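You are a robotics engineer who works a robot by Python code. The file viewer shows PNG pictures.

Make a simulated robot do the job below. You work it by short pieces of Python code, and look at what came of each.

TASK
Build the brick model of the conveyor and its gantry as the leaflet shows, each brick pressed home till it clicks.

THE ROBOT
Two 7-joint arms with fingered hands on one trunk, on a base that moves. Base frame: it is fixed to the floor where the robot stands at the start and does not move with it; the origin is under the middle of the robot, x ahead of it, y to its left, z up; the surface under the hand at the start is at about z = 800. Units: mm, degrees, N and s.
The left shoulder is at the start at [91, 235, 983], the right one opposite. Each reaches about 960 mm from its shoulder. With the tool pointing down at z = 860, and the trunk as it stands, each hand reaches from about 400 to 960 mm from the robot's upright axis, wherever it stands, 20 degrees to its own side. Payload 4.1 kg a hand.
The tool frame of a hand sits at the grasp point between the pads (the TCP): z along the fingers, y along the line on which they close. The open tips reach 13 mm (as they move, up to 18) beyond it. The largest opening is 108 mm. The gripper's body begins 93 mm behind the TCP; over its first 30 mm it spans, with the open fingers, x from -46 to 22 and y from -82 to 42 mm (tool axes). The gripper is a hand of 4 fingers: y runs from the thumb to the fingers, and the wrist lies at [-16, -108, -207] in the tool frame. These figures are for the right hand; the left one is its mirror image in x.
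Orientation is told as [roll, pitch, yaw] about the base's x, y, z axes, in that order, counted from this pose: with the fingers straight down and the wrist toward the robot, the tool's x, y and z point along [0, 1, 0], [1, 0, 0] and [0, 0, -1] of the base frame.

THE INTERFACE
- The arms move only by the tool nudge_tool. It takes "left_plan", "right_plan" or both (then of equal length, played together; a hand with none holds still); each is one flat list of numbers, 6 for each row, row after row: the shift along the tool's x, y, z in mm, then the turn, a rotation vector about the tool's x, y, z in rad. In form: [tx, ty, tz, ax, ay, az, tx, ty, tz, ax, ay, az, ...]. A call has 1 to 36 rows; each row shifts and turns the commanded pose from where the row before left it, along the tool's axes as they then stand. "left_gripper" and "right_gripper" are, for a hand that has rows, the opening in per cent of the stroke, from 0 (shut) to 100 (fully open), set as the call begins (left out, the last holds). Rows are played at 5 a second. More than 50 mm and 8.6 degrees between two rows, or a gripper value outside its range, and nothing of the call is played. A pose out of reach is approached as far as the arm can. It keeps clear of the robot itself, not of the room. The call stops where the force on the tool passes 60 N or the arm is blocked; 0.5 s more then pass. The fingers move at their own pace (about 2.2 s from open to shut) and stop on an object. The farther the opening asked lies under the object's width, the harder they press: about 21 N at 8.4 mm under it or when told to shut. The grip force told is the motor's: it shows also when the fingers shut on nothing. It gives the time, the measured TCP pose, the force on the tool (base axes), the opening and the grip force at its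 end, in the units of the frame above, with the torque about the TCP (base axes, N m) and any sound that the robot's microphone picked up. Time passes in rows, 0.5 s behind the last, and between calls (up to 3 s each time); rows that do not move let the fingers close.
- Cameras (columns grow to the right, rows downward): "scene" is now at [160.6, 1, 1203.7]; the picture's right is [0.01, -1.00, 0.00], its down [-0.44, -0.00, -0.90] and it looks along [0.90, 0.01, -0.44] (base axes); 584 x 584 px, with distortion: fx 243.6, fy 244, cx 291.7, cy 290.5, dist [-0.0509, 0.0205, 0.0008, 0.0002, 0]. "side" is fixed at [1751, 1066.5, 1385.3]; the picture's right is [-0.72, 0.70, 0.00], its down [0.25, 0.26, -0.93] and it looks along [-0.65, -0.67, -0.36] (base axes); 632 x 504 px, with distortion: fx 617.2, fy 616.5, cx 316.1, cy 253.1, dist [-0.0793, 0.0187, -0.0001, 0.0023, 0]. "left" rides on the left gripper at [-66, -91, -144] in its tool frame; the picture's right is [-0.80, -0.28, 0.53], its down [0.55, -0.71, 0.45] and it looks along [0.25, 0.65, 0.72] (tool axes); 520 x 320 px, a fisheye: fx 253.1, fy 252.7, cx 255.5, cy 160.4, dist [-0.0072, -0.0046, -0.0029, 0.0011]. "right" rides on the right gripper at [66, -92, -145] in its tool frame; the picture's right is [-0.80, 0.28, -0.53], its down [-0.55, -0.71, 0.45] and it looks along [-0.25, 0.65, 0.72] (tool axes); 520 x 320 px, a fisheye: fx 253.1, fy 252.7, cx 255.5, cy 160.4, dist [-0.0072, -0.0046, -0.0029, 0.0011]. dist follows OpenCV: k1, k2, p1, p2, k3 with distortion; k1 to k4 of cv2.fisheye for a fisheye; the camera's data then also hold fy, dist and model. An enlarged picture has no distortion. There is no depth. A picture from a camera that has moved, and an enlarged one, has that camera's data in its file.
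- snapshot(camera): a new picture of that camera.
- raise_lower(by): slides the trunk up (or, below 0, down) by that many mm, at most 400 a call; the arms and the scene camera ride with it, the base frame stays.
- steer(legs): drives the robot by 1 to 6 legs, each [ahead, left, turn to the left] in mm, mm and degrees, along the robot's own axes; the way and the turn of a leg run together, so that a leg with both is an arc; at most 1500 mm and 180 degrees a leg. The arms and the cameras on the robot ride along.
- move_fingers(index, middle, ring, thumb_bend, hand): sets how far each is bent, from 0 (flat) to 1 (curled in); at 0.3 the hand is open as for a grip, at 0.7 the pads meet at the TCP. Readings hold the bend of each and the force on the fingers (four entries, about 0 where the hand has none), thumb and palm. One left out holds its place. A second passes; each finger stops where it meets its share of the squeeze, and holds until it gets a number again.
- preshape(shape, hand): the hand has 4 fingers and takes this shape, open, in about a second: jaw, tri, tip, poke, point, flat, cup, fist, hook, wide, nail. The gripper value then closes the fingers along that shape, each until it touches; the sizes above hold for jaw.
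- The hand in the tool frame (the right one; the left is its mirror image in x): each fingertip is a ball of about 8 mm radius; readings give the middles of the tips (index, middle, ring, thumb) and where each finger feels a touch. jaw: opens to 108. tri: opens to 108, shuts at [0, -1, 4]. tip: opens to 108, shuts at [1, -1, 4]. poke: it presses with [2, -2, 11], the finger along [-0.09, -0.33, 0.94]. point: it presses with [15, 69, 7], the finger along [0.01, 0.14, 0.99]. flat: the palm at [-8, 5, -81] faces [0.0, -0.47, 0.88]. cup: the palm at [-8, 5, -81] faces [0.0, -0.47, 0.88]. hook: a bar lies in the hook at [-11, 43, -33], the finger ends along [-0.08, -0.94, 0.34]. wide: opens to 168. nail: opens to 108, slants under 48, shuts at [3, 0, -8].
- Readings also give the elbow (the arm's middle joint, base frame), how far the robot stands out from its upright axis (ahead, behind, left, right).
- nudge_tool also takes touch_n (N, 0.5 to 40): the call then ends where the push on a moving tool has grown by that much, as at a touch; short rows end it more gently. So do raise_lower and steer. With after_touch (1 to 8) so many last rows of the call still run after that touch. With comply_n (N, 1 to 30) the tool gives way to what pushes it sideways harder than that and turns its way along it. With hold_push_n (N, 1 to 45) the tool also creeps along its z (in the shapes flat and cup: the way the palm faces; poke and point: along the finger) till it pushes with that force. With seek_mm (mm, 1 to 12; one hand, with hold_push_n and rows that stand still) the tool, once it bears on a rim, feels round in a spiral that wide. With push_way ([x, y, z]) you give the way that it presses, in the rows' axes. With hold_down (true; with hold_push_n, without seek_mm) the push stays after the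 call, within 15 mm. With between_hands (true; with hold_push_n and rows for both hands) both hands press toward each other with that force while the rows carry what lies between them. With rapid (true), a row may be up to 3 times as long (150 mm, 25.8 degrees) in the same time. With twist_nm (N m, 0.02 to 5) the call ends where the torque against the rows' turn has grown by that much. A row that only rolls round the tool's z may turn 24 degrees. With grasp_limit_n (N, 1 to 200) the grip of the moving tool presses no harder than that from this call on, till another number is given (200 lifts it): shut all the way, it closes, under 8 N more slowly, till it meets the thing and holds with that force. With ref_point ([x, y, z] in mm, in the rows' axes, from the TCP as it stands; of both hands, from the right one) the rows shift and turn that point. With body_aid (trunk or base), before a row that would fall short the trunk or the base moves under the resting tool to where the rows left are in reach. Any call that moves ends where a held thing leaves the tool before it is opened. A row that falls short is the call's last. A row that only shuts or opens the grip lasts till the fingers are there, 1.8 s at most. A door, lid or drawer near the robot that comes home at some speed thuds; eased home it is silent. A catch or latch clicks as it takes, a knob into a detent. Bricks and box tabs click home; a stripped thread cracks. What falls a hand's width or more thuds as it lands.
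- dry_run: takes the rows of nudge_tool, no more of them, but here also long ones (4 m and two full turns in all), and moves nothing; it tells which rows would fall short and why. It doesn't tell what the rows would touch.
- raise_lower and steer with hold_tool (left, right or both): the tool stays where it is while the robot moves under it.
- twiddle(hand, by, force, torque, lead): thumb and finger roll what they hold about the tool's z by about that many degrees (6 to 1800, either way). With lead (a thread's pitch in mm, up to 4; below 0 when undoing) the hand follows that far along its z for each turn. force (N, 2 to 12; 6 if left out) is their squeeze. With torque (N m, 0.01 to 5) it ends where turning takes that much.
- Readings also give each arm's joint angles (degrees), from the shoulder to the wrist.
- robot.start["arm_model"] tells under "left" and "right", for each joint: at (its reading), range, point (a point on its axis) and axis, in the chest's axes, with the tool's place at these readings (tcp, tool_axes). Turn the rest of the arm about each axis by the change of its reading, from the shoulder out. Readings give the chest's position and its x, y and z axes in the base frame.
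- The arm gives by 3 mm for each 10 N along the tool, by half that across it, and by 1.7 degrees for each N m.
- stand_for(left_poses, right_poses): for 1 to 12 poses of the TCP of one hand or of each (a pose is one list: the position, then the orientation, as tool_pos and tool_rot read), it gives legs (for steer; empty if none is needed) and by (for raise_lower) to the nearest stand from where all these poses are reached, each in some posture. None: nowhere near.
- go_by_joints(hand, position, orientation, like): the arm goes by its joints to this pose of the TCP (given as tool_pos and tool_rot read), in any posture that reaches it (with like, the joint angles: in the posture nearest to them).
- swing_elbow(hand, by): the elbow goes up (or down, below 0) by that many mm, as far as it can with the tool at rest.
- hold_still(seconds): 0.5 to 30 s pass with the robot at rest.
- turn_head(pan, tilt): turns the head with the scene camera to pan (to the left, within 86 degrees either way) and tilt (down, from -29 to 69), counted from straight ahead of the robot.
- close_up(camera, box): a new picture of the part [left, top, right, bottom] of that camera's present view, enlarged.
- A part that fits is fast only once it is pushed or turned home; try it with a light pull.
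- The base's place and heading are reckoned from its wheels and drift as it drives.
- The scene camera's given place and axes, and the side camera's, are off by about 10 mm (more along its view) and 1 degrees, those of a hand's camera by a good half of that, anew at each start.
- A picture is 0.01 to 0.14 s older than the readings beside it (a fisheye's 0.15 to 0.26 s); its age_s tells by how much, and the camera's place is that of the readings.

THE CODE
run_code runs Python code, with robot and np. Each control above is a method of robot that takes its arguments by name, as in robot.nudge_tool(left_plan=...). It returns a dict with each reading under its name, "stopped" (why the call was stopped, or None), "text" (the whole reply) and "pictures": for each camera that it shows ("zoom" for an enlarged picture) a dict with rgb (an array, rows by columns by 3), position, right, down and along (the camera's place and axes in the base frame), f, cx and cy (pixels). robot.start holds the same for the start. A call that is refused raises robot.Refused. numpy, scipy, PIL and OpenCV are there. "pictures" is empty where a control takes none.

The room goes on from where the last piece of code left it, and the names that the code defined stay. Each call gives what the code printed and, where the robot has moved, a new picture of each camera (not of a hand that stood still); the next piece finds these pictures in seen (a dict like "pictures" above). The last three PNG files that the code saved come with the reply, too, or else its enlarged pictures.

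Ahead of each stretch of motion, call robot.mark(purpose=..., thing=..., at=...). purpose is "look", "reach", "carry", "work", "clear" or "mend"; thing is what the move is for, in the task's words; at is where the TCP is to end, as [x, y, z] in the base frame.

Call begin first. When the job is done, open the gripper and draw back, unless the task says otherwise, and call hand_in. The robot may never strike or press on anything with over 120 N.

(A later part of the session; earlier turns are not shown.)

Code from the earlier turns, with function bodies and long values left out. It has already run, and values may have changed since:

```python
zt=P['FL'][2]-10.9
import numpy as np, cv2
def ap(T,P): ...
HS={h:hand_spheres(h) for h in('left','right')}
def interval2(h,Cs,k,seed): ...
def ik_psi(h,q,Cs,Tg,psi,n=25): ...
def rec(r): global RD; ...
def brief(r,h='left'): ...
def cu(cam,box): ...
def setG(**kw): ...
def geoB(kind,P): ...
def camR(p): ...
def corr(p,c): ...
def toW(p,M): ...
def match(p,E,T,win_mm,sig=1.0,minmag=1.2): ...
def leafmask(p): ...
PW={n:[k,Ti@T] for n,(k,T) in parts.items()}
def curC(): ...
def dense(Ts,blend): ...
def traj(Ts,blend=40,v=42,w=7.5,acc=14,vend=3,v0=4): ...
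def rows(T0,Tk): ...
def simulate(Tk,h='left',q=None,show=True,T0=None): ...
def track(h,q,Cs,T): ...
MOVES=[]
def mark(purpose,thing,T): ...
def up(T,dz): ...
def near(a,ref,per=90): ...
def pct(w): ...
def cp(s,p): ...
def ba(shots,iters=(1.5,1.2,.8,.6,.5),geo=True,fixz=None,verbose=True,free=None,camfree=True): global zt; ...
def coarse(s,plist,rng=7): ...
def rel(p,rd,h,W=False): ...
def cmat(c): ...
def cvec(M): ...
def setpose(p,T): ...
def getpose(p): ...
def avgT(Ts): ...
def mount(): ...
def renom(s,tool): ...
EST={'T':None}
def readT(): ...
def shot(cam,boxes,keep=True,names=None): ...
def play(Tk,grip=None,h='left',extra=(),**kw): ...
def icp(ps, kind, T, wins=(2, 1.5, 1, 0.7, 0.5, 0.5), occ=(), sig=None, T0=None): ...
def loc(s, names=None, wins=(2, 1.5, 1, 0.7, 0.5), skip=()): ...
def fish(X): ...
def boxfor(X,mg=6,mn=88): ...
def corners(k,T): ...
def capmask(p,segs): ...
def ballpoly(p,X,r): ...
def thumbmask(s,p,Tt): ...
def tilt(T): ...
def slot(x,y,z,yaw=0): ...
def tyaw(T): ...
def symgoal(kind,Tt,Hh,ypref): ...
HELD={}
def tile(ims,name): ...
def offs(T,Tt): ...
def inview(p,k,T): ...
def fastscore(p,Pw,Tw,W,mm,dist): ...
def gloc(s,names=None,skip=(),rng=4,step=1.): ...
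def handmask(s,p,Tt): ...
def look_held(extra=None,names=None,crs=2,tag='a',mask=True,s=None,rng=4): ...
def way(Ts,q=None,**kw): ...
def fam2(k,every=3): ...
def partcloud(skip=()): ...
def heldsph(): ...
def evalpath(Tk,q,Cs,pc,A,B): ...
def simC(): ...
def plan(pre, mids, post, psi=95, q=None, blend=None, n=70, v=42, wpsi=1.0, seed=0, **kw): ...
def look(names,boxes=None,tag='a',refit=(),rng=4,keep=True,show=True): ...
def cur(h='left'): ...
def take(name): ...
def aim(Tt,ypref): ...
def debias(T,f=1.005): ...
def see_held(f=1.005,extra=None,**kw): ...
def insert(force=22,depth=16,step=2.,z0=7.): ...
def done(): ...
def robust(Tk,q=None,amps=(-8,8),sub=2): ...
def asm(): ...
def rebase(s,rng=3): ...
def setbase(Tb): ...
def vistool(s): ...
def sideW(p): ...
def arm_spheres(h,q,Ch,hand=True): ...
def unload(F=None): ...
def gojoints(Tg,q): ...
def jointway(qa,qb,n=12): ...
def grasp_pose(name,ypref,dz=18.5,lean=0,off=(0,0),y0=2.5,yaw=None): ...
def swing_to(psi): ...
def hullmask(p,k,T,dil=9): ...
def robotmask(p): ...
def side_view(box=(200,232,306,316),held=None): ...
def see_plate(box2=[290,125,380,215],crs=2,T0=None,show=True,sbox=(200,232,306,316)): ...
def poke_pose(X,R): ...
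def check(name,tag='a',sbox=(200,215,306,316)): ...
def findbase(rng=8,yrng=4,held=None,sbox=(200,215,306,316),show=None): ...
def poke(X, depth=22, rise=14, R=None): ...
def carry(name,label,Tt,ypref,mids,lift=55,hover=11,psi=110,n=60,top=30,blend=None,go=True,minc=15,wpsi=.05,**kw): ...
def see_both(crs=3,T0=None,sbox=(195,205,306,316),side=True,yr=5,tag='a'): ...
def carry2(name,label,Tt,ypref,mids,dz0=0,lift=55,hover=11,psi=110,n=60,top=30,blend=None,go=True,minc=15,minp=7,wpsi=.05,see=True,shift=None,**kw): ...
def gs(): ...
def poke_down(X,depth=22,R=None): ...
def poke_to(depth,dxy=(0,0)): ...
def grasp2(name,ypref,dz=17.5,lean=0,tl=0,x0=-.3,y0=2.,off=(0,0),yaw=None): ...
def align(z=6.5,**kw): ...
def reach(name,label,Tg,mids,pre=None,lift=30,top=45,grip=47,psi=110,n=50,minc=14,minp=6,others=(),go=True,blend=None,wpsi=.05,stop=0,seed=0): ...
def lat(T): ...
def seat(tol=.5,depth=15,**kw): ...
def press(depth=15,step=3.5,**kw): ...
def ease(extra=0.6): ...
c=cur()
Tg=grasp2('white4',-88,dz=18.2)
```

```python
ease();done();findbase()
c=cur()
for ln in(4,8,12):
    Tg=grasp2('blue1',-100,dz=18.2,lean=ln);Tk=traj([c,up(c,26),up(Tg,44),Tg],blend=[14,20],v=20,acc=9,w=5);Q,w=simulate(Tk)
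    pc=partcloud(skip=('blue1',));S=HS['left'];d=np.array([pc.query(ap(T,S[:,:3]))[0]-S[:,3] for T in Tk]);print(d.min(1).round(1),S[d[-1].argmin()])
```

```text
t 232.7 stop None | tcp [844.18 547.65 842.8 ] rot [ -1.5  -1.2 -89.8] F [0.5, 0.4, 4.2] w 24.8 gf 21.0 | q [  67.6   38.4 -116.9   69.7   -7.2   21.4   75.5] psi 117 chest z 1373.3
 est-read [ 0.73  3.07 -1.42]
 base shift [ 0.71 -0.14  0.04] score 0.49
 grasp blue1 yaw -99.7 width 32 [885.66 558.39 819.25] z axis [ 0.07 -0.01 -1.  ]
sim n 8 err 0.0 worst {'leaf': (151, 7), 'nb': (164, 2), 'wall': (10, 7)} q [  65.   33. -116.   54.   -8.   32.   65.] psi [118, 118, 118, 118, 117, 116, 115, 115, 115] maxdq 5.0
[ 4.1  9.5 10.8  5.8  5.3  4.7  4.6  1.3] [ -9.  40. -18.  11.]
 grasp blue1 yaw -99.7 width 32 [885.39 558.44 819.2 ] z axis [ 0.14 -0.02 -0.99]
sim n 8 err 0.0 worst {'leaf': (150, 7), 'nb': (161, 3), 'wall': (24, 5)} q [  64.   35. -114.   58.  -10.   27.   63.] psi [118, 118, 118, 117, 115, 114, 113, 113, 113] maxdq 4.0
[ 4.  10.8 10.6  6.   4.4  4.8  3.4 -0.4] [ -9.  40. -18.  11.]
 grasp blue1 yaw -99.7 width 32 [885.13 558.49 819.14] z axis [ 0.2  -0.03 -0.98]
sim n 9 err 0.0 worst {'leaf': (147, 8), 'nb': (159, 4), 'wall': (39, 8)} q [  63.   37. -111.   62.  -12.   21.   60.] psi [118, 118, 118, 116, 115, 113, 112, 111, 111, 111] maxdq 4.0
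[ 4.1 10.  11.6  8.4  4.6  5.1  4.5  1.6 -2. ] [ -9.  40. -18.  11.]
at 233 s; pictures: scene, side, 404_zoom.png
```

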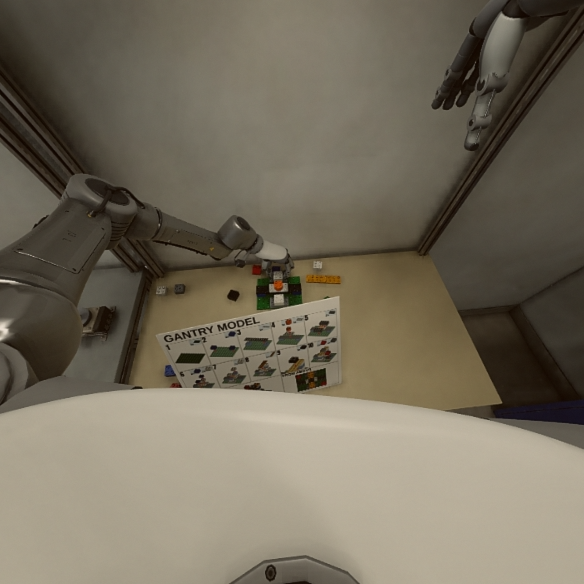

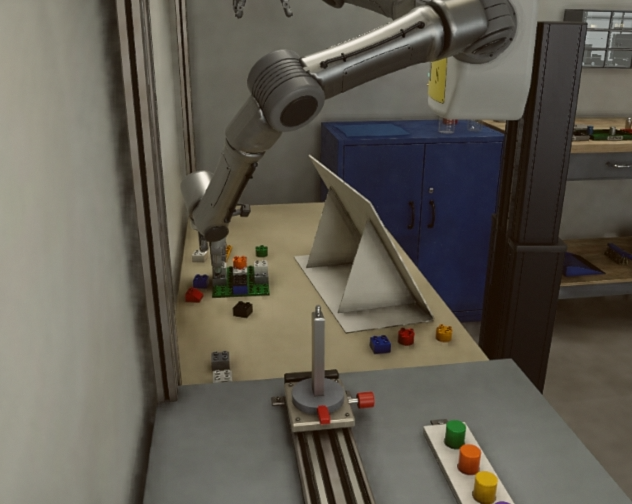

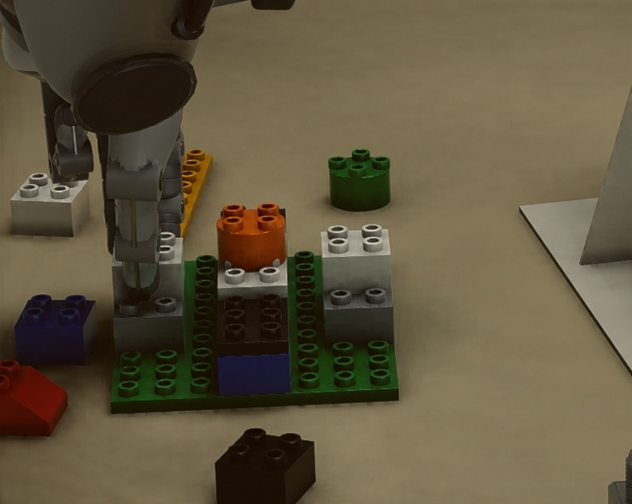

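```python
check('white4');c=cur();print(c[:3,3]-readT()[:3,3])
Tg=grasp2('blue1',-100,dz=18.4,lean=8,x0=1.8,y0=1.5);Tk=traj([c,up(c,27),up(Tg,46),Tg],blend=[14,18],v=20,acc=9,w=5);Q,w=simulate(Tk)
if w['wall'][0]>15:
    mark('reach','blue 2x2 brick',Tg);r=play([c,up(c,2)]+Tk+[Tk[-1]],grip=pct(46));print(r['left_fingertips'],r.get('left_touch'))
    findbase();look(None,boxes=[boxfor(corners(*PW['blue1'])),boxfor(corners(*PW['base'])),boxfor(corners(*PW['slope']))],refit=['blue1']);print((np.linalg.inv(cur())@PW['blue1'][1])[:3,3])
```

```text
side (np.float64(0.49), [('base', 0.45, 0.81), ('blue2', 0.74, 0.76), ('blue4', 0.34, 0.67), ('blackP', 0.51, 0.79), ('whiteP', 0.54, 0.88), ('orange', 0.5, 0.65), ('greyL1', 0.42, 0.72), ('greyL2', 0.31, 0.9), ('white2', 0.38, 0.86), ('white4', 0.3, 0.75)])
white4 0.49 [(0.28, 0.8), (0.47, 0.93), (0.18, 0.79)] ('offset', array([ 0.23, -0.29,  0.41]), 'rot', array([ 0.02, -0.1 , -0.02]))
[ 1.71  2.12 -0.98]
 grasp blue1 yaw -99.7 width 32 [887.53 558.58 819.7 ] z axis [ 0.14 -0.02 -0.99]
sim n 8 err 0.0 worst {'leaf': (151, 7), 'nb': (161, 3), 'wall': (22, 5)} q [  64.   35. -114.   58.  -10.   27.   63.] psi [118, 118, 118, 117, 115, 114, 113, 113, 113] maxdq 4.0
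t 236.1 stop None | tcp [884.46 557.34 820.1 ] rot [  8.    0.1 -99.8] F [-0.4, 0.2, 0.0] w 47.2 gf 0.1 | q [  63.9   35.1 -113.5   58.6  -10.2   26.4   62.3] psi 113 chest z 1373.5
[[-10.0, 30.5, 4.0], [9.6, 31.7, 4.3], [27.2, -7.0, -59.9], [2.6, -31.5, 2.7]] None
 base shift [0.03 0.05 0.04] score 0.5
  refit blue1 [ 0.03 -0.08] 0.07 [(0.44, 0.91), (0.36, 0.69)]
 loc (np.float64(0.49), [('blue1', 0.62, 0.9), ('greyL1', 1.34, 0.99), ('white4', 2.0, 1.0), ('blue1', 0.34, 0.69), ('green', 0.33, 0.64), ('yellowP', 0.38, 0.64), ('base', 0.3, 0.71), ('slope', 0.26, 0.81), ('blue2', 0.35, 0.94), ('blue4', 0.05, 0.84), ('blackP', 0.38, 0.78), ('whiteP', 0.48, 0.88), ('orange', 0.45, 0.77), ('greyL1', 0.26, 0.67), ('greyL2', 0.29, 0.76), ('white2', 0.36, 0.85), ('white4', 0.37, 0.8), ('slope', 0.93, 0.99)]) vis-est [-1.33  1.4   0.74] vis-read [1.74 2.64 0.34]
[-2.31 -0.17 19.22]
at 236 s; pictures: scene, left, side, a.png
```

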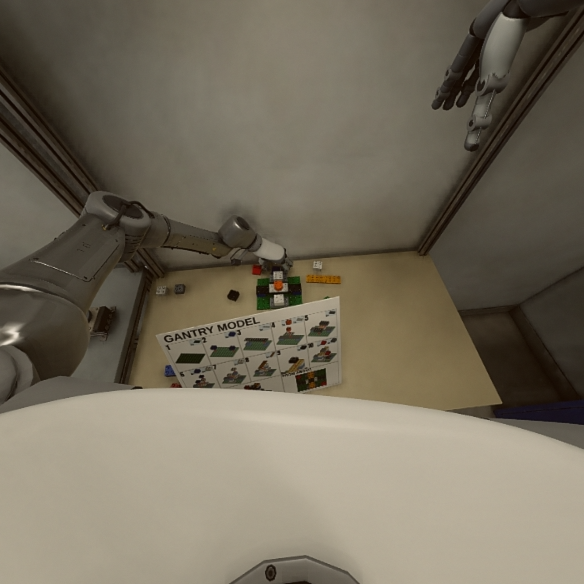

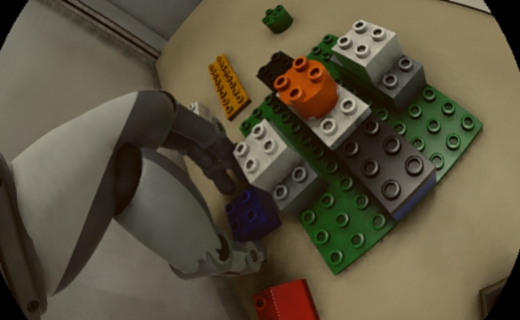

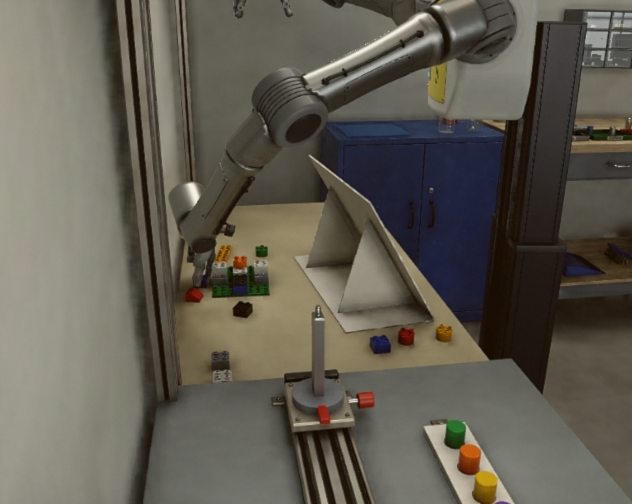

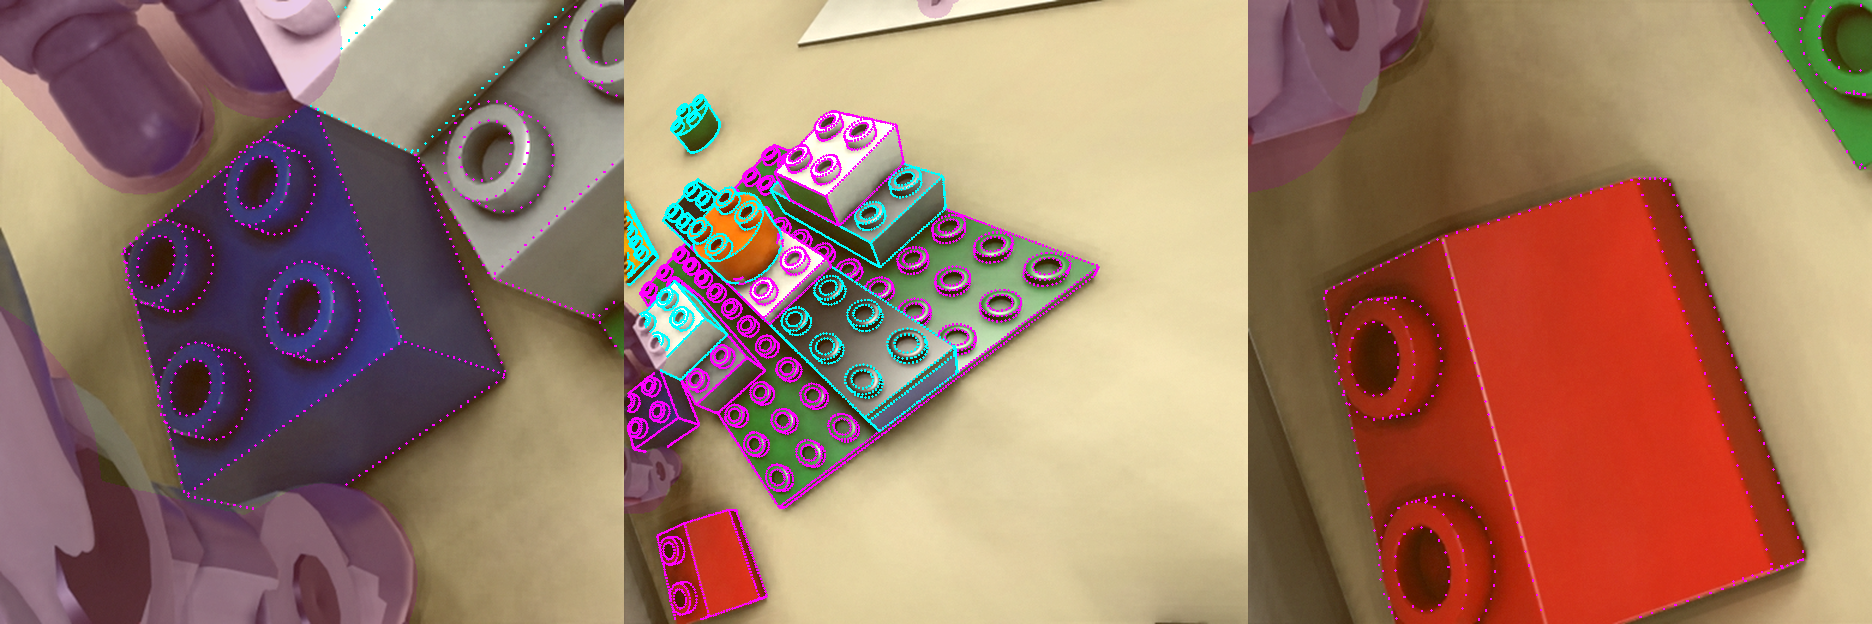

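```python
c=up(cur(),-1.2);mark('reach','blue 2x2 brick',c)
r=play([c]*5,grip=0);print(r['left_fingertips'],r.get('left_touch'),r['left_finger forces'])
if 18<r['left_grip_width']<34:
    T2=carry2('blue1','blue 2x2 brick',slot(0,48,44.8),-92,[],top=20,lift=62,n=0,hover=9.5,blend=[16,9],v=26,minp=2)
```

```text
t 237.6 stop None | tcp [884.02 557.28 818.2 ] rot [  8.1   0.2 -99.7] F [0.3, -0.5, -0.5] w 24.3 gf 21.0 | q [  63.8   34.9 -113.5   58.4  -10.2   26.4   62.3] psi 113 chest z 1373.4
[[-9.7, 18.9, 3.5], [10.1, 18.6, 3.9], [27.0, -6.9, -63.2], [0.7, -23.8, 2.8]] [[-9.9, 13.8, 3.2], [9.4, 13.6, 3.9], None, [0.2, -18.3, 3.0]] [9.7, 8.9, 0.1, 0.1, 18.7, 0.1]
 in tool [-2.15 -0.17 18.03]
 place at [842.75 552.75 864.04] yaw -91.8
plan n 6 x [] clear {'leaf': 159, 'nb': 156, 'wall': 23, 'parts': 12} err 0.0 psi 118 J6max 26 dq 9 q [  71.   43. -117.   81.  -14.    9.   75.]
 robust (leaf,nb,wall,psi,J6) [(159, 159, 23, 119, 8), (148, 154, 23, 116, 11)]
t 239.7 stop None | tcp [841.06 549.12 872.8 ] rot [  8.   -0.3 -91.7] F [0.2, -0.2, 0.7] w 22.7 gf 21.3 | q [  70.1   43.3 -116.3   81.4  -13.6    9.    74.6] psi 117 chest z 1373.4
[10.0, 10.9, 0.0, 0.1, 20.7, 0.1] [[-8.6, 13.6, 3.4], [8.5, 14.5, 3.6], None, [1.2, -17.4, 3.2]]
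 loc 0.49 [0.88, 0.92, 0.96, 0.97, 0.74, 0.9, 0.58, 0.68, 0.75, 0.83, 0.76, 0.76, 0.88, 0.86] vis-est [ 0.57 -1.34 -2.75] vis-read [ 2.27  2.29 -2.01]
 hand 0.49 [(0.4, 0.89)] ('offset', array([-0.04, -0.19,  8.66]), 'rot', array([-0.1 , -0.22, -0.08]))
 side (np.float64(0.47), [('base', 0.46, 0.8), ('blue2', 0.63, 0.8), ('blue4', 0.27, 0.77), ('blackP', 0.51, 0.79), ('whiteP', 0.49, 0.84), ('orange', 0.48, 0.62), ('greyL1', 0.41, 0.71), ('greyL2', 0.33, 0.89), ('white2', 0.35, 0.82), ('white4', 0.41, 0.73)])
 both [(0.39, 0.89), (0.45, 0.82)] ('offset', array([ 0.26, -0.5 ,  9.14]), 'rot', array([-0.12, -0.22, -0.04]))
 in tool [-2.46 -1.84 16.05]
at 240 s; pictures: scene, left, side
```

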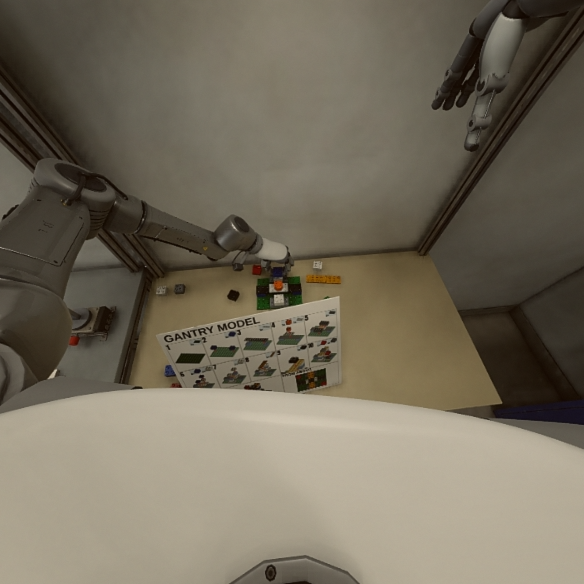

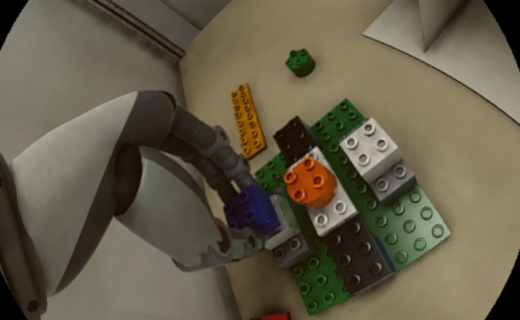

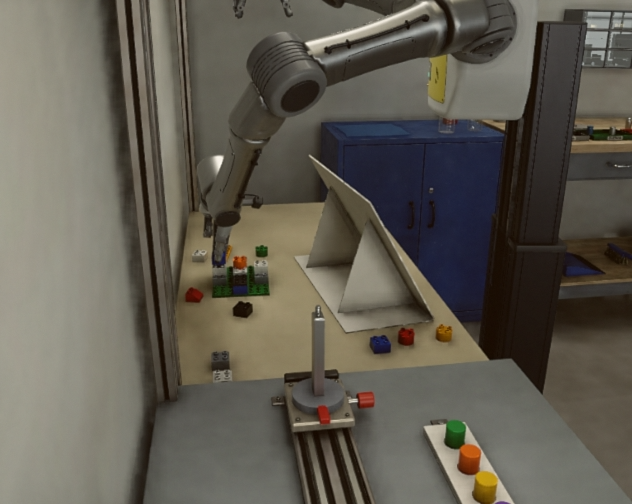

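```python
def press(depth=15,step=3.5,**kw):
    Tg=HELD['goal']@np.linalg.inv(HELD['H']);dz=cur()[2,3]-Tg[2,3]
    zs=[z for z in((7.,5.4,4.,2.5) if dz>7.8 else (5.8,5.2,4.,2.5)) if z<dz-.2]+list(np.arange(0,-depth+1,-step))+[-depth]
    mark('work',HELD.get('label',HELD['name']),Tg);r=play([up(Tg,z) for z in zs],**kw);print(r['left_fingertips'],r['left_finger forces']);return r
HELD['H']=np.linalg.inv(cur())@avgT([T2,HELD['both']])
r=press(14.5);T2=see_both()
```

```text
t 242.0 stop None | tcp [841.88 548.48 860.4 ] rot [  8.4  -0.4 -91.7] F [1.6, 1.5, 21.6] w 24.3 gf 21.2 | q [  68.    42.1 -115.2   78.9  -13.4    9.5   73.1] psi 115 chest z 1372.2
   !! off by [-1.49 -2.61 13.01]
[[-8.8, 17.0, 4.6], [9.2, 18.4, 2.8], [27.2, -4.1, -70.8], [2.2, -24.4, 3.6]] [10.6, 11.9, 0.1, 0.1, 24.6, 0.0]
 loc 0.48 [0.86, 0.97, 0.93, 0.98, 0.71, 0.92, 0.53, 0.66, 0.73, 0.84, 0.75, 0.69, 0.87, 0.86] vis-est [-0.34 -0.79 -0.92] vis-read [ 1.56  2.31 -2.02]
 hand 0.44 [(0.39, 0.85)] ('offset', array([ 0.31, -0.89,  3.87]), 'rot', array([ 0.65, -0.35, -0.42]))
 side (np.float64(0.47), [('base', 0.46, 0.79), ('blue2', 0.69, 0.8), ('blue4', 0.28, 0.72), ('blackP', 0.52, 0.76), ('whiteP', 0.56, 0.82), ('orange', 0.51, 0.62), ('greyL1', 0.45, 0.72), ('greyL2', 0.31, 0.87), ('white2', 0.37, 0.83), ('white4', 0.28, 0.68)])
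 both [(0.4, 0.85), (0.27, 0.89)] ('offset', array([ 0.54, -1.1 ,  4.22]), 'rot', array([ 0.67, -0.35, -0.45]))
 in tool [-1.93 -3.15  8.41]
at 242 s; pictures: scene, left, side
```

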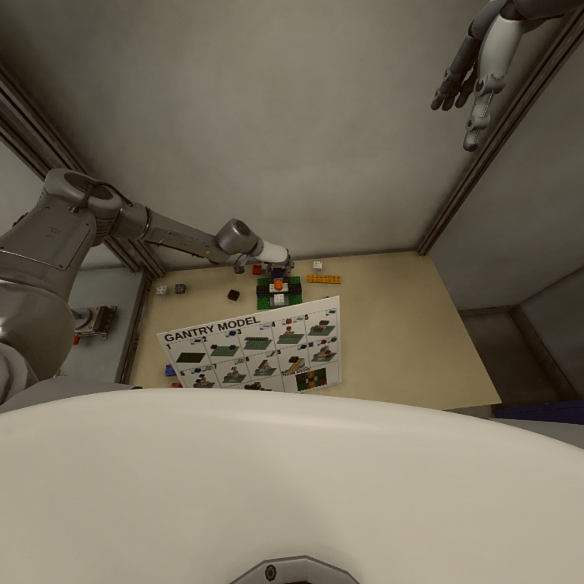

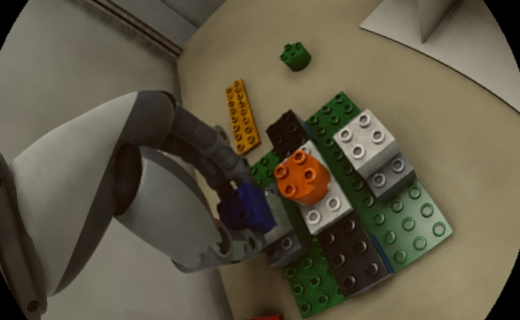

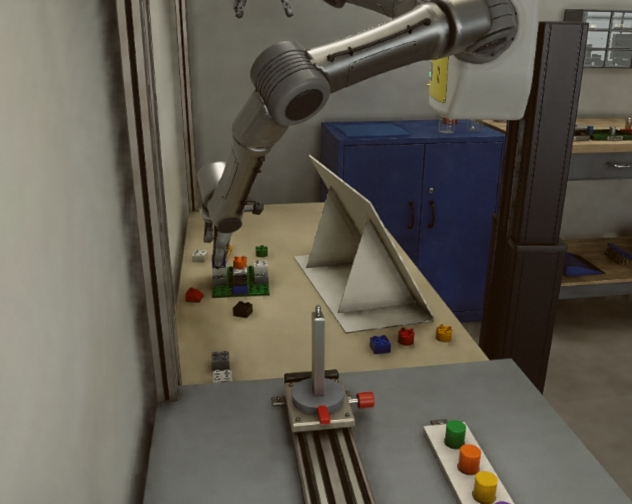

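```python
e=lat(avgT([T2,HELD['both']]));print(e)
C=MOVES[-1][4][-1].copy();d=RD['left_wrist_force'][2]*.42+2.6;EST['T']=C
C2=up(C,d);C3=C2.copy();C3[:2,3]-=e[:2];mark('mend','blue 2x2 brick',C3)
r=play([up(C,d*.55),C2,C3,C3]);T2=see_both();print(lat(T2),lat(HELD['both']))
```

```text
[-0.4   1.    4.05]
t 243.3 stop None | tcp [840.06 550.37 861.6 ] rot [  8.   -0.4 -91.7] F [0.5, -0.2, 0.1] w 22.9 gf 21.2 | q [  68.7   42.5 -115.7   79.9  -13.4    9.2   73.6] psi 116 chest z 1373.5
 loc 0.48 [0.87, 0.97, 0.92, 0.98, 0.72, 0.9, 0.55, 0.68, 0.73, 0.85, 0.74, 0.72, 0.86, 0.91] vis-est [-1.06  1.3   1.73] vis-read [ 2.65  1.01 -0.81]
 hand 0.47 [(0.41, 0.85)] ('offset', array([ 1.4 , -0.93,  4.77]), 'rot', array([-0.38, -1.83, -0.71]))
 side (np.float64(0.47), [('base', 0.47, 0.79), ('blue2', 0.7, 0.78), ('blue4', 0.39, 0.84), ('blackP', 0.5, 0.8), ('whiteP', 0.5, 0.85), ('orange', 0.53, 0.64), ('greyL1', 0.45, 0.71), ('greyL2', 0.32, 0.89), ('white2', 0.37, 0.83), ('white4', 0.39, 0.71)])
 both [(0.47, 0.87), (0.4, 0.81)] ('offset', array([ 1.47, -0.94,  4.89]), 'rot', array([-0.26, -1.83, -0.77]))
 in tool [-2.44 -2.6   9.88]
[-1.38  0.97  4.77] [-1.45  0.98  4.89]
at 243 s; pictures: scene, side
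```

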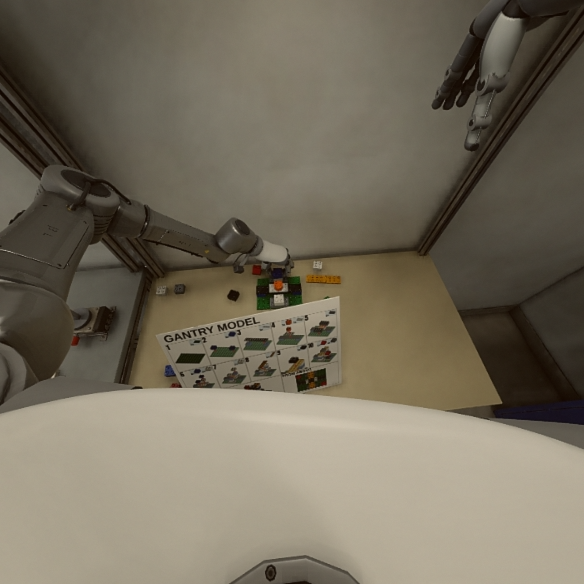

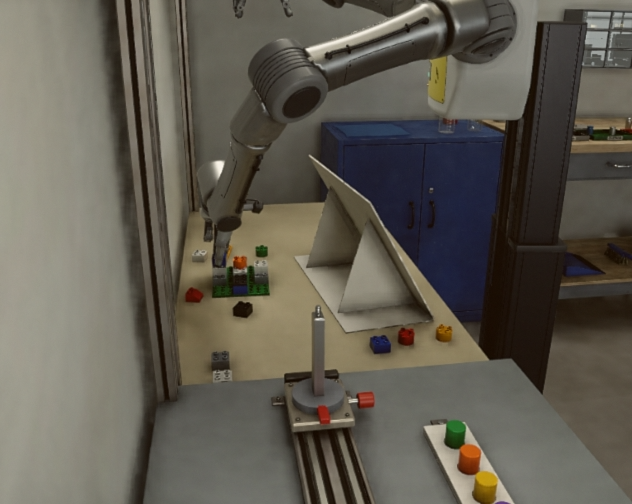

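```python
T2=align(z=6.0);print(lat(T2),lat(HELD['both']))
```

```text
t 244.4 stop None | tcp [841.12 549.9  861.9 ] rot [ 10.   -0.4 -90.9] F [0.5, -0.9, -0.6] w 23.8 gf 20.8 | q [  68.1   43.1 -115.    81.5  -14.3    6.    73.2] psi 115 chest z 1373.5
 loc 0.48 [0.87, 0.98, 0.95, 0.98, 0.73, 0.93, 0.62, 0.68, 0.73, 0.83, 0.74, 0.71, 0.87, 0.9] vis-est [ 0.13  0.13 -0.89] vis-read [ 2.8   0.73 -0.72]
 hand 0.45 [(0.48, 0.83)] ('offset', array([-0.66, -0.21,  5.27]), 'rot', array([0.09, 1.15, 1.25]))
 side (np.float64(0.47), [('base', 0.47, 0.8), ('blue2', 0.74, 0.78), ('blue4', 0.39, 0.84), ('blackP', 0.5, 0.79), ('whiteP', 0.5, 0.85), ('orange', 0.5, 0.62), ('greyL1', 0.42, 0.71), ('greyL2', 0.33, 0.88), ('white2', 0.36, 0.83), ('white4', 0.4, 0.68)])
 both [(0.48, 0.84), (0.27, 0.96)] ('offset', array([-0.52, -0.33,  5.5 ]), 'rot', array([0.14, 1.19, 1.23]))
 in tool [-1.92 -2.63  9.83]
[0.66 0.19 5.27] [0.53 0.31 5.5 ]
at 244 s; pictures: scene, side
```

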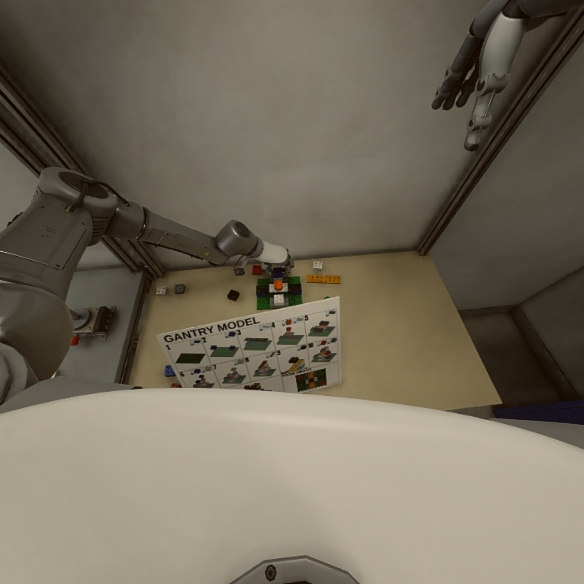

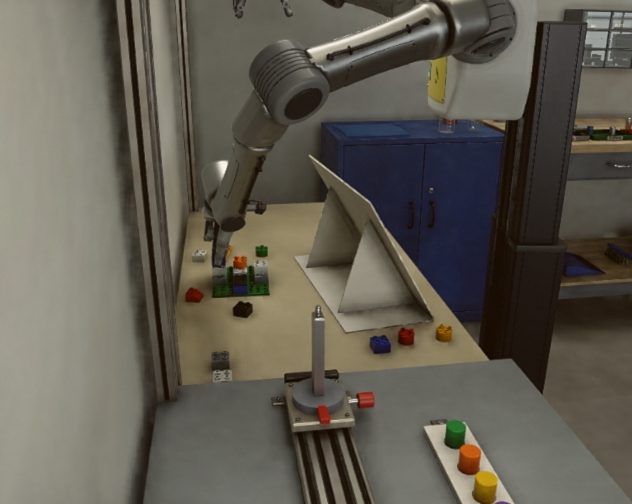

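```python
def setdown(F=5,**kw):
    Tg=HELD['goal']@np.linalg.inv(HELD['H']);dz=cur()[2,3]-Tg[2,3];z0=min(dz,5.8)
    zs=([(dz+z0)/2] if dz>7 else [])+[z0,z0-.4,4.4,3.4,2.4,1.2,0,-1.5,-3];mark('work',HELD['label'],Tg)
    r=play([up(Tg,z) for z in zs],touch_n=F);T=see_both(**kw);print(lat(T),lat(HELD['both']));return T
T2=setdown()
```

```text
t 246.6 stop stopped in row 8 (left hand): the force on the tool changed by as much as was asked; the commanded pose now lies on the row's line, as far along as the tool got | tcp [841.15 547.6  860.7 ] rot [  9.   -0.3 -91.9] F [-0.5, -0.7, 0.7] w 23.1 gf 20.7 | q [  68.2   42.4 -115.3   79.9  -13.7    8.4   72.9] psi 115 chest z 1373.4
   > stopped in row 8 (left hand): the force on the tool changed by as much as was asked; the commanded pose now lies on the row's line, as far along as the tool got
 loc 0.49 [0.88, 0.98, 0.91, 0.97, 0.74, 0.93, 0.51, 0.66, 0.72, 0.85, 0.72, 0.71, 0.88, 0.83] vis-est [ 0.81 -0.23 -0.73] vis-read [ 2.71  2.87 -1.83]
 hand 0.47 [(0.41, 0.84)] ('offset', array([-0.08, -0.12,  3.03]), 'rot', array([-0.31, -0.59, -0.08]))
 side (np.float64(0.47), [('base', 0.47, 0.78), ('blue2', 0.69, 0.83), ('blue4', 0.5, 0.63), ('blackP', 0.59, 0.71), ('whiteP', 0.53, 0.75), ('orange', 0.52, 0.65), ('greyL1', 0.4, 0.71), ('greyL2', 0.23, 0.85), ('white2', 0.36, 0.83), ('white4', 0.29, 0.72)])
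 both [(0.46, 0.86), (0.29, 0.73)] ('offset', array([ 0.09, -0.27,  3.31]), 'rot', array([-0.27, -0.57, -0.12]))
 in tool [-2.27 -2.68  9.7 ]
[0.08 0.11 3.03] [-0.09  0.27  3.31]
at 247 s; pictures: scene, side
```

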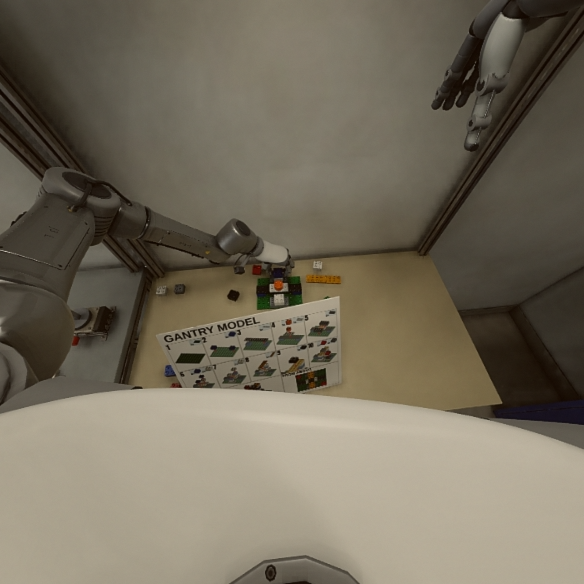

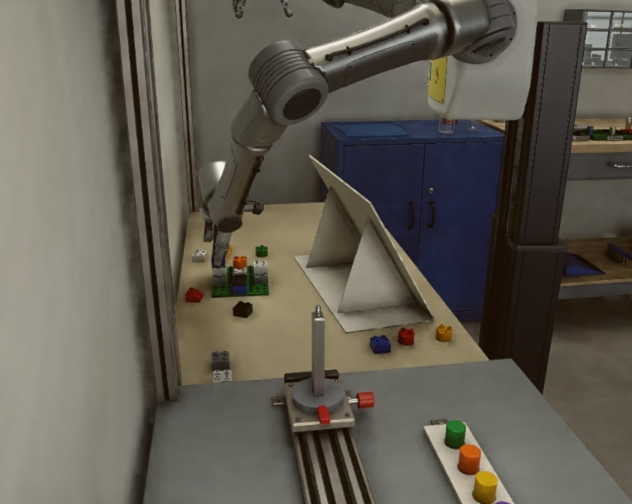

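```python
def shove(d=17):
    c=cur();mark('work',HELD['label'],up(c,-3.1));r=play([up(c,-z) for z in np.linspace(0,d,6)[1:]]);print(r['left_fingertips'],r['left_finger forces']);return r
r=shove(16.5);T2=see_both()
```

```text
t 248.1 stop None | tcp [842.21 548.71 852.9 ] rot [  9.   -0.5 -92.3] F [-0.2, 2.2, 23.1] w 24.9 gf 20.8 | q [  67.1   41.5 -114.6   77.9  -13.5    9.4   71.8] psi 115 chest z 1373.1
   !! off by [-1.66 -1.76 10.53]
   > heard: click
[[-9.1, 17.5, 4.1], [9.6, 16.2, 3.3], [27.2, -4.1, -70.8], [1.8, -24.7, 2.6]] [11.1, 12.4, 0.1, 0.0, 25.1, 0.0]
 loc 0.48 [0.8, 0.97, 0.91, 1.0, 0.74, 0.92, 0.57, 0.67, 0.74, 0.84, 0.71, 0.82, 0.84, 0.84] vis-est [-0.64 -1.99  0.81] vis-read [ 1.26  1.11 -0.29]
 hand 0.47 [(0.44, 0.85)] ('offset', array([-0.26,  0.14, -0.39]), 'rot', array([0.05, 0.11, 0.1 ]))
 side (np.float64(0.46), [('base', 0.46, 0.79), ('blue2', 0.69, 0.84), ('blue4', 0.59, 0.61), ('blackP', 0.6, 0.75), ('whiteP', 0.57, 0.74), ('orange', 0.52, 0.66), ('greyL1', 0.4, 0.72), ('greyL2', 0.28, 0.87), ('white2', 0.39, 0.84), ('white4', 0.23, 0.62)])
 both [(0.46, 0.85), (0.2, 0.83)] ('offset', array([-0.01, -0.11, -0.01]), 'rot', array([0.05, 0.11, 0.1 ]))
 in tool [-1.3  -3.07  6.97]
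at 248 s; pictures: scene, left, side
```

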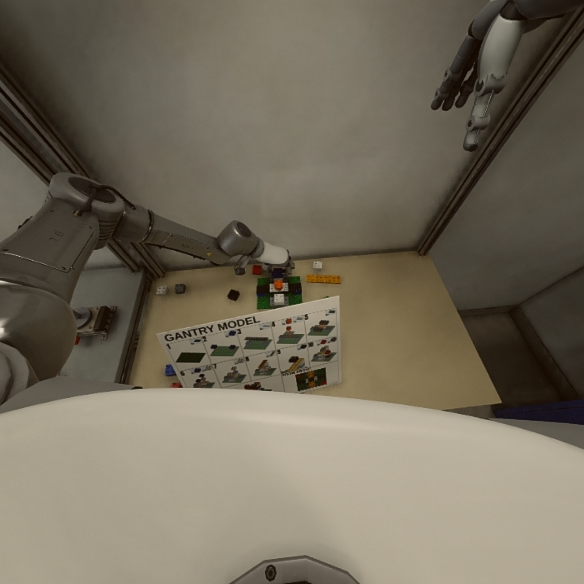

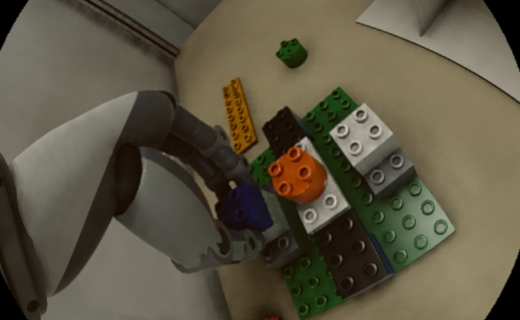

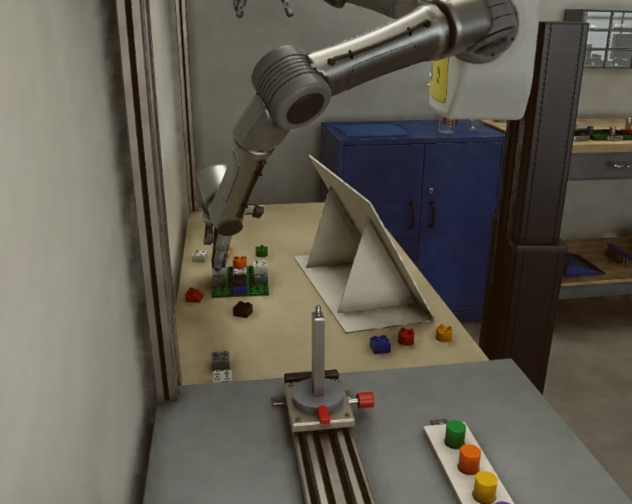

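```python
ease();done();check('blue1')
c=cur();Tg=grasp2('blue3',-87,dz=18.2)
Tk=reach('blue3','blue 2x2 brick',Tg,[[760,760,zt+105,-88,2,0],[620,890,zt+80,-87,0,0]],pre=[c,up(c,3)],lift=48,psi=130,others=('red',),blend=[14,80,80,28])
```

```text
t 249.0 stop None | tcp [841.72 547.14 854.6 ] rot [  8.8  -0.5 -92.4] F [0.6, -1.2, 5.5] w 24.2 gf 20.7 | q [  67.4   41.9 -114.8   78.7  -13.5    9.2   72. ] psi 115 chest z 1372.1
 est-read [ 2.14  3.32 -2.62]
 side (np.float64(0.47), [('base', 0.45, 0.8), ('blue2', 0.75, 0.79), ('blue4', 0.78, 0.62), ('blackP', 0.53, 0.73), ('whiteP', 0.51, 0.81), ('orange', 0.49, 0.68), ('greyL1', 0.4, 0.72), ('greyL2', 0.29, 0.87), ('white2', 0.37, 0.88), ('white4', 0.42, 0.71), ('blue1', 0.32, 0.89)])
blue1 0.49 [(0.54, 0.68), (0.4, 0.82), (0.33, 0.88)] ('offset', array([-0.06, -0.09, -0.1 ]), 'rot', array([-0.01,  0.06,  0.2 ]))
 grasp blue3 yaw -86.9 width 32 [545.55 898.5  819.29] z axis [ 0.  0. -1.]
plan n 17 x [ 0.   0.  -0.   0.   0.1  0.   0.   0.   0.   0.   0.   0. ] clear {'leaf': 56, 'nb': 86, 'wall': 77, 'parts': 14} err 0.0 psi 141 J6max 17 dq 9 q [ 14.  86. -89. 109.  -6.  13.  28.]
 robust (leaf,nb,wall,psi,J6) [(56, 86, 77, 142, 12), (56, 86, 77, 140, 13)]
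t 255.1 stop None | tcp [545.48 898.05 816.7 ] rot [  0.   -0.2 -87.1] F [0.2, 0.2, -0.2] w 45.9 gf 0.1 | q [ 13.1  85.  -88.2 107.5  -6.7  13.2  28. ] psi 140 chest z 1373.2
[[-9.7, 31.1, 5.5], [9.8, 30.9, 3.5], [26.8, -8.0, -59.8], [2.7, -32.1, 3.6]] None
  refit blue3 [-0.01 -0.  ] 0.04 [(0.58, 0.9), (1.33, 0.97)]
 loc (np.float64(0.48), [('blue3', 0.63, 0.9), ('red', 0.83, 0.89)]) vis-est [ 2.09  2.79 -4.32] vis-read [ 2.16  3.24 -1.74]
 part in tool [-1.96  0.65 13.88] wanted [ 0.29 -2.   18.2 ]
at 255 s; pictures: scene, left, side, a.png
```

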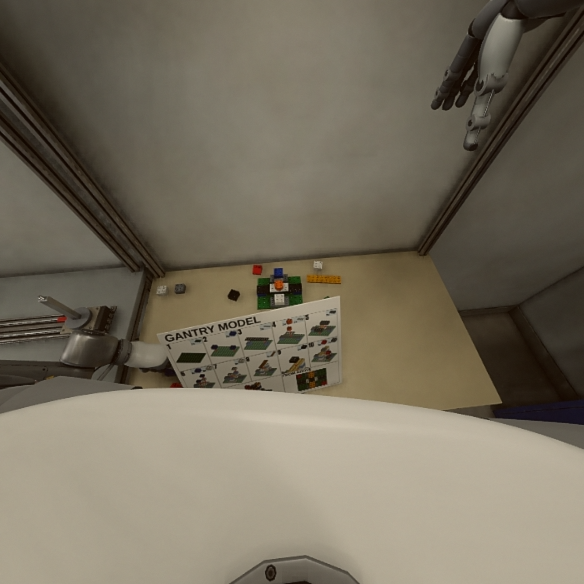

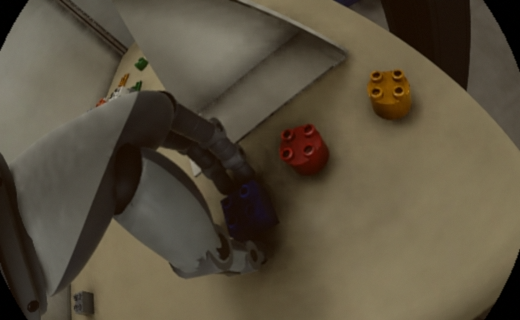

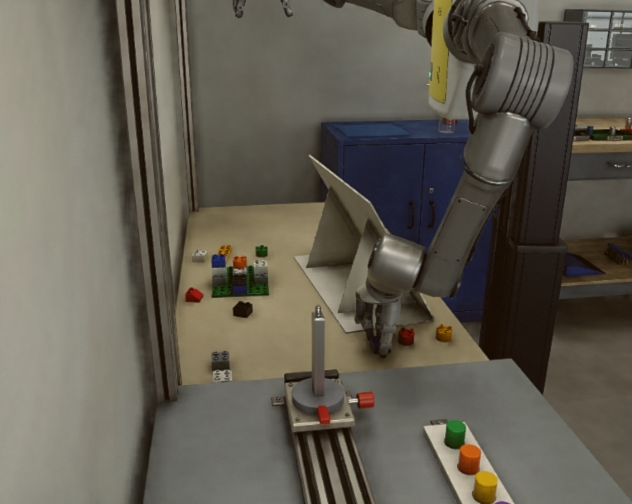

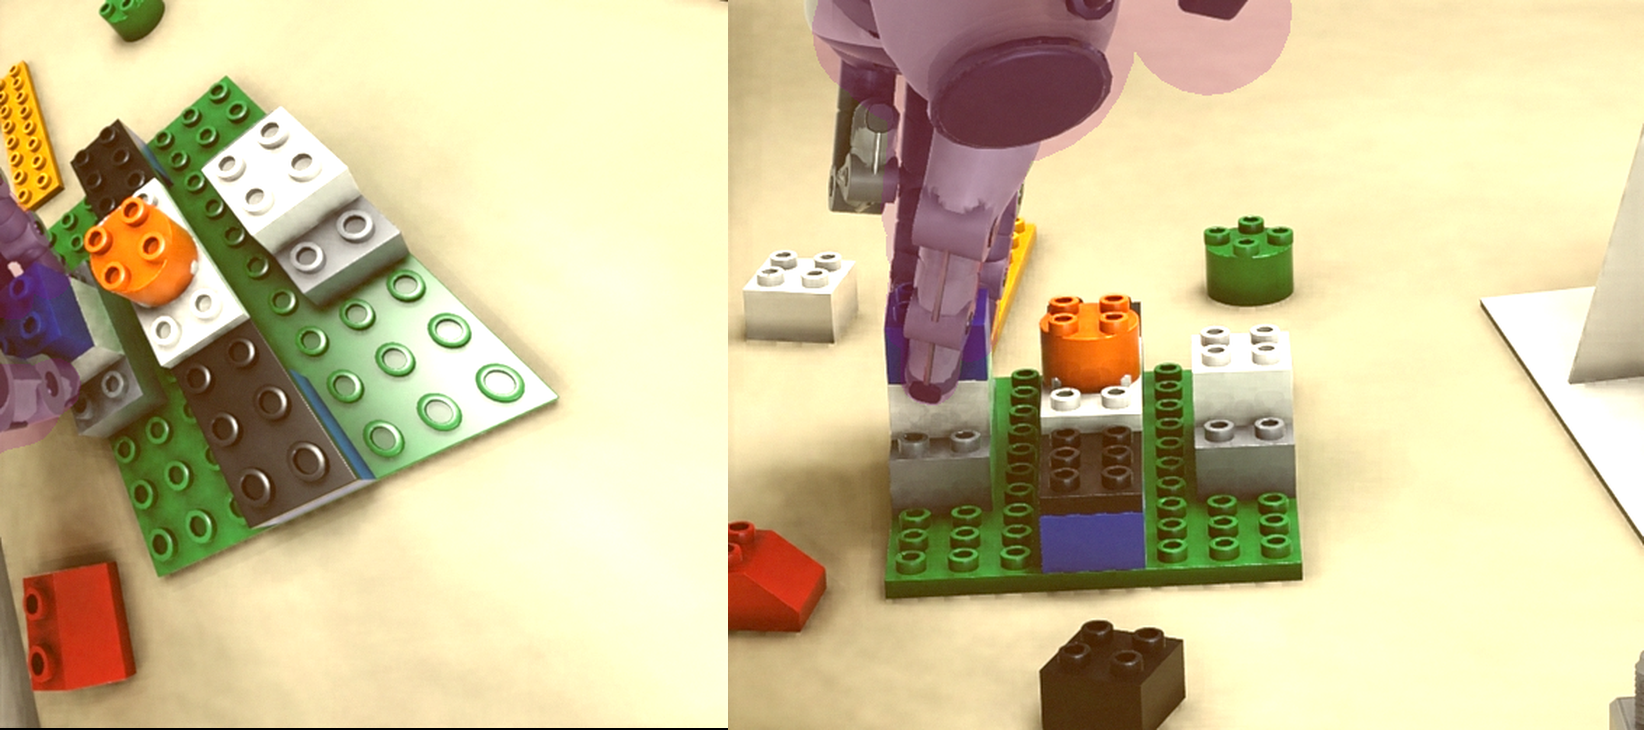

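```python
findbase()
T2=carry2('blue3','blue 2x2 brick',slot(0,-48,44.8),-90,[[660,880,zt+95,-88,0,0],[750,720,zt+105,-90,0,0]],top=28,lift=55,n=40,hover=9.5,psi=120)
```

```text
base shift [ 0.61 -0.54 -0.33] score 0.49
 in tool [-1.96  0.65 13.88]
 place at [749.75 556.05 859.76] yaw -92.2
plan n 16 x [ 0.  -0.2  0.   0.   0.1 -0.   0.  -0.1  0.   0.   0.   0. ] clear {'leaf': 57, 'nb': 85, 'wall': 146, 'parts': 20} err 0.0 psi 119 J6max 18 dq 10 q [  71.   45. -121.   93.  -17.    6.   82.]
 robust (leaf,nb,wall,psi,J6) [(57, 83, 145, 120, 4), (57, 83, 145, 118, 8)]
t 260.6 stop None | tcp [745.93 550.06 873.3 ] rot [  0.   -0.1 -92.3] F [0.4, -0.9, -0.6] w 23.2 gf 21.1 | q [  71.5   45.3 -120.9   93.7  -16.4    4.9   81.9] psi 119 chest z 1372.6
   !! off by [-3.82 -6.    4.04]
[10.3, 9.1, 0.0, 0.1, 19.5, 0.1] [[-10.2, 14.6, 5.2], [8.8, 15.3, 3.3], None, [0.4, -16.5, 2.3]]
 loc 0.45 [0.9, 0.36, 0.91, 0.91, 0.79, 0.48, 0.55, 0.66, 0.89, 0.86, 0.7, 0.83] vis-est [ 0.8  -1.23 -1.67] vis-read [ 2.7   1.87 -2.77]
 hand 0.53 [(0.47, 0.93)] ('offset', array([ 1.07,  1.62, 10.77]), 'rot', array([-0.24,  0.58, -3.24]))
 side (np.float64(0.43), [('base', 0.45, 0.75), ('blue2', 0.64, 0.76), ('blue4', 0.45, 0.74), ('blackP', 0.57, 0.69), ('whiteP', 0.61, 0.71), ('orange', 0.52, 0.58), ('greyL1', 0.39, 0.66), ('greyL2', 0.31, 0.79), ('white2', 0.34, 0.74), ('white4', 0.52, 0.78), ('blue1', 0.37, 0.73)])
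 both [(0.49, 0.94), (0.19, 0.79)] ('offset', array([ 1.2 ,  1.49, 11.07]), 'rot', array([-0.19,  0.58, -3.28]))
 in tool [-2.07 -1.87 13.87]
at 261 s; pictures: scene, left, side
```

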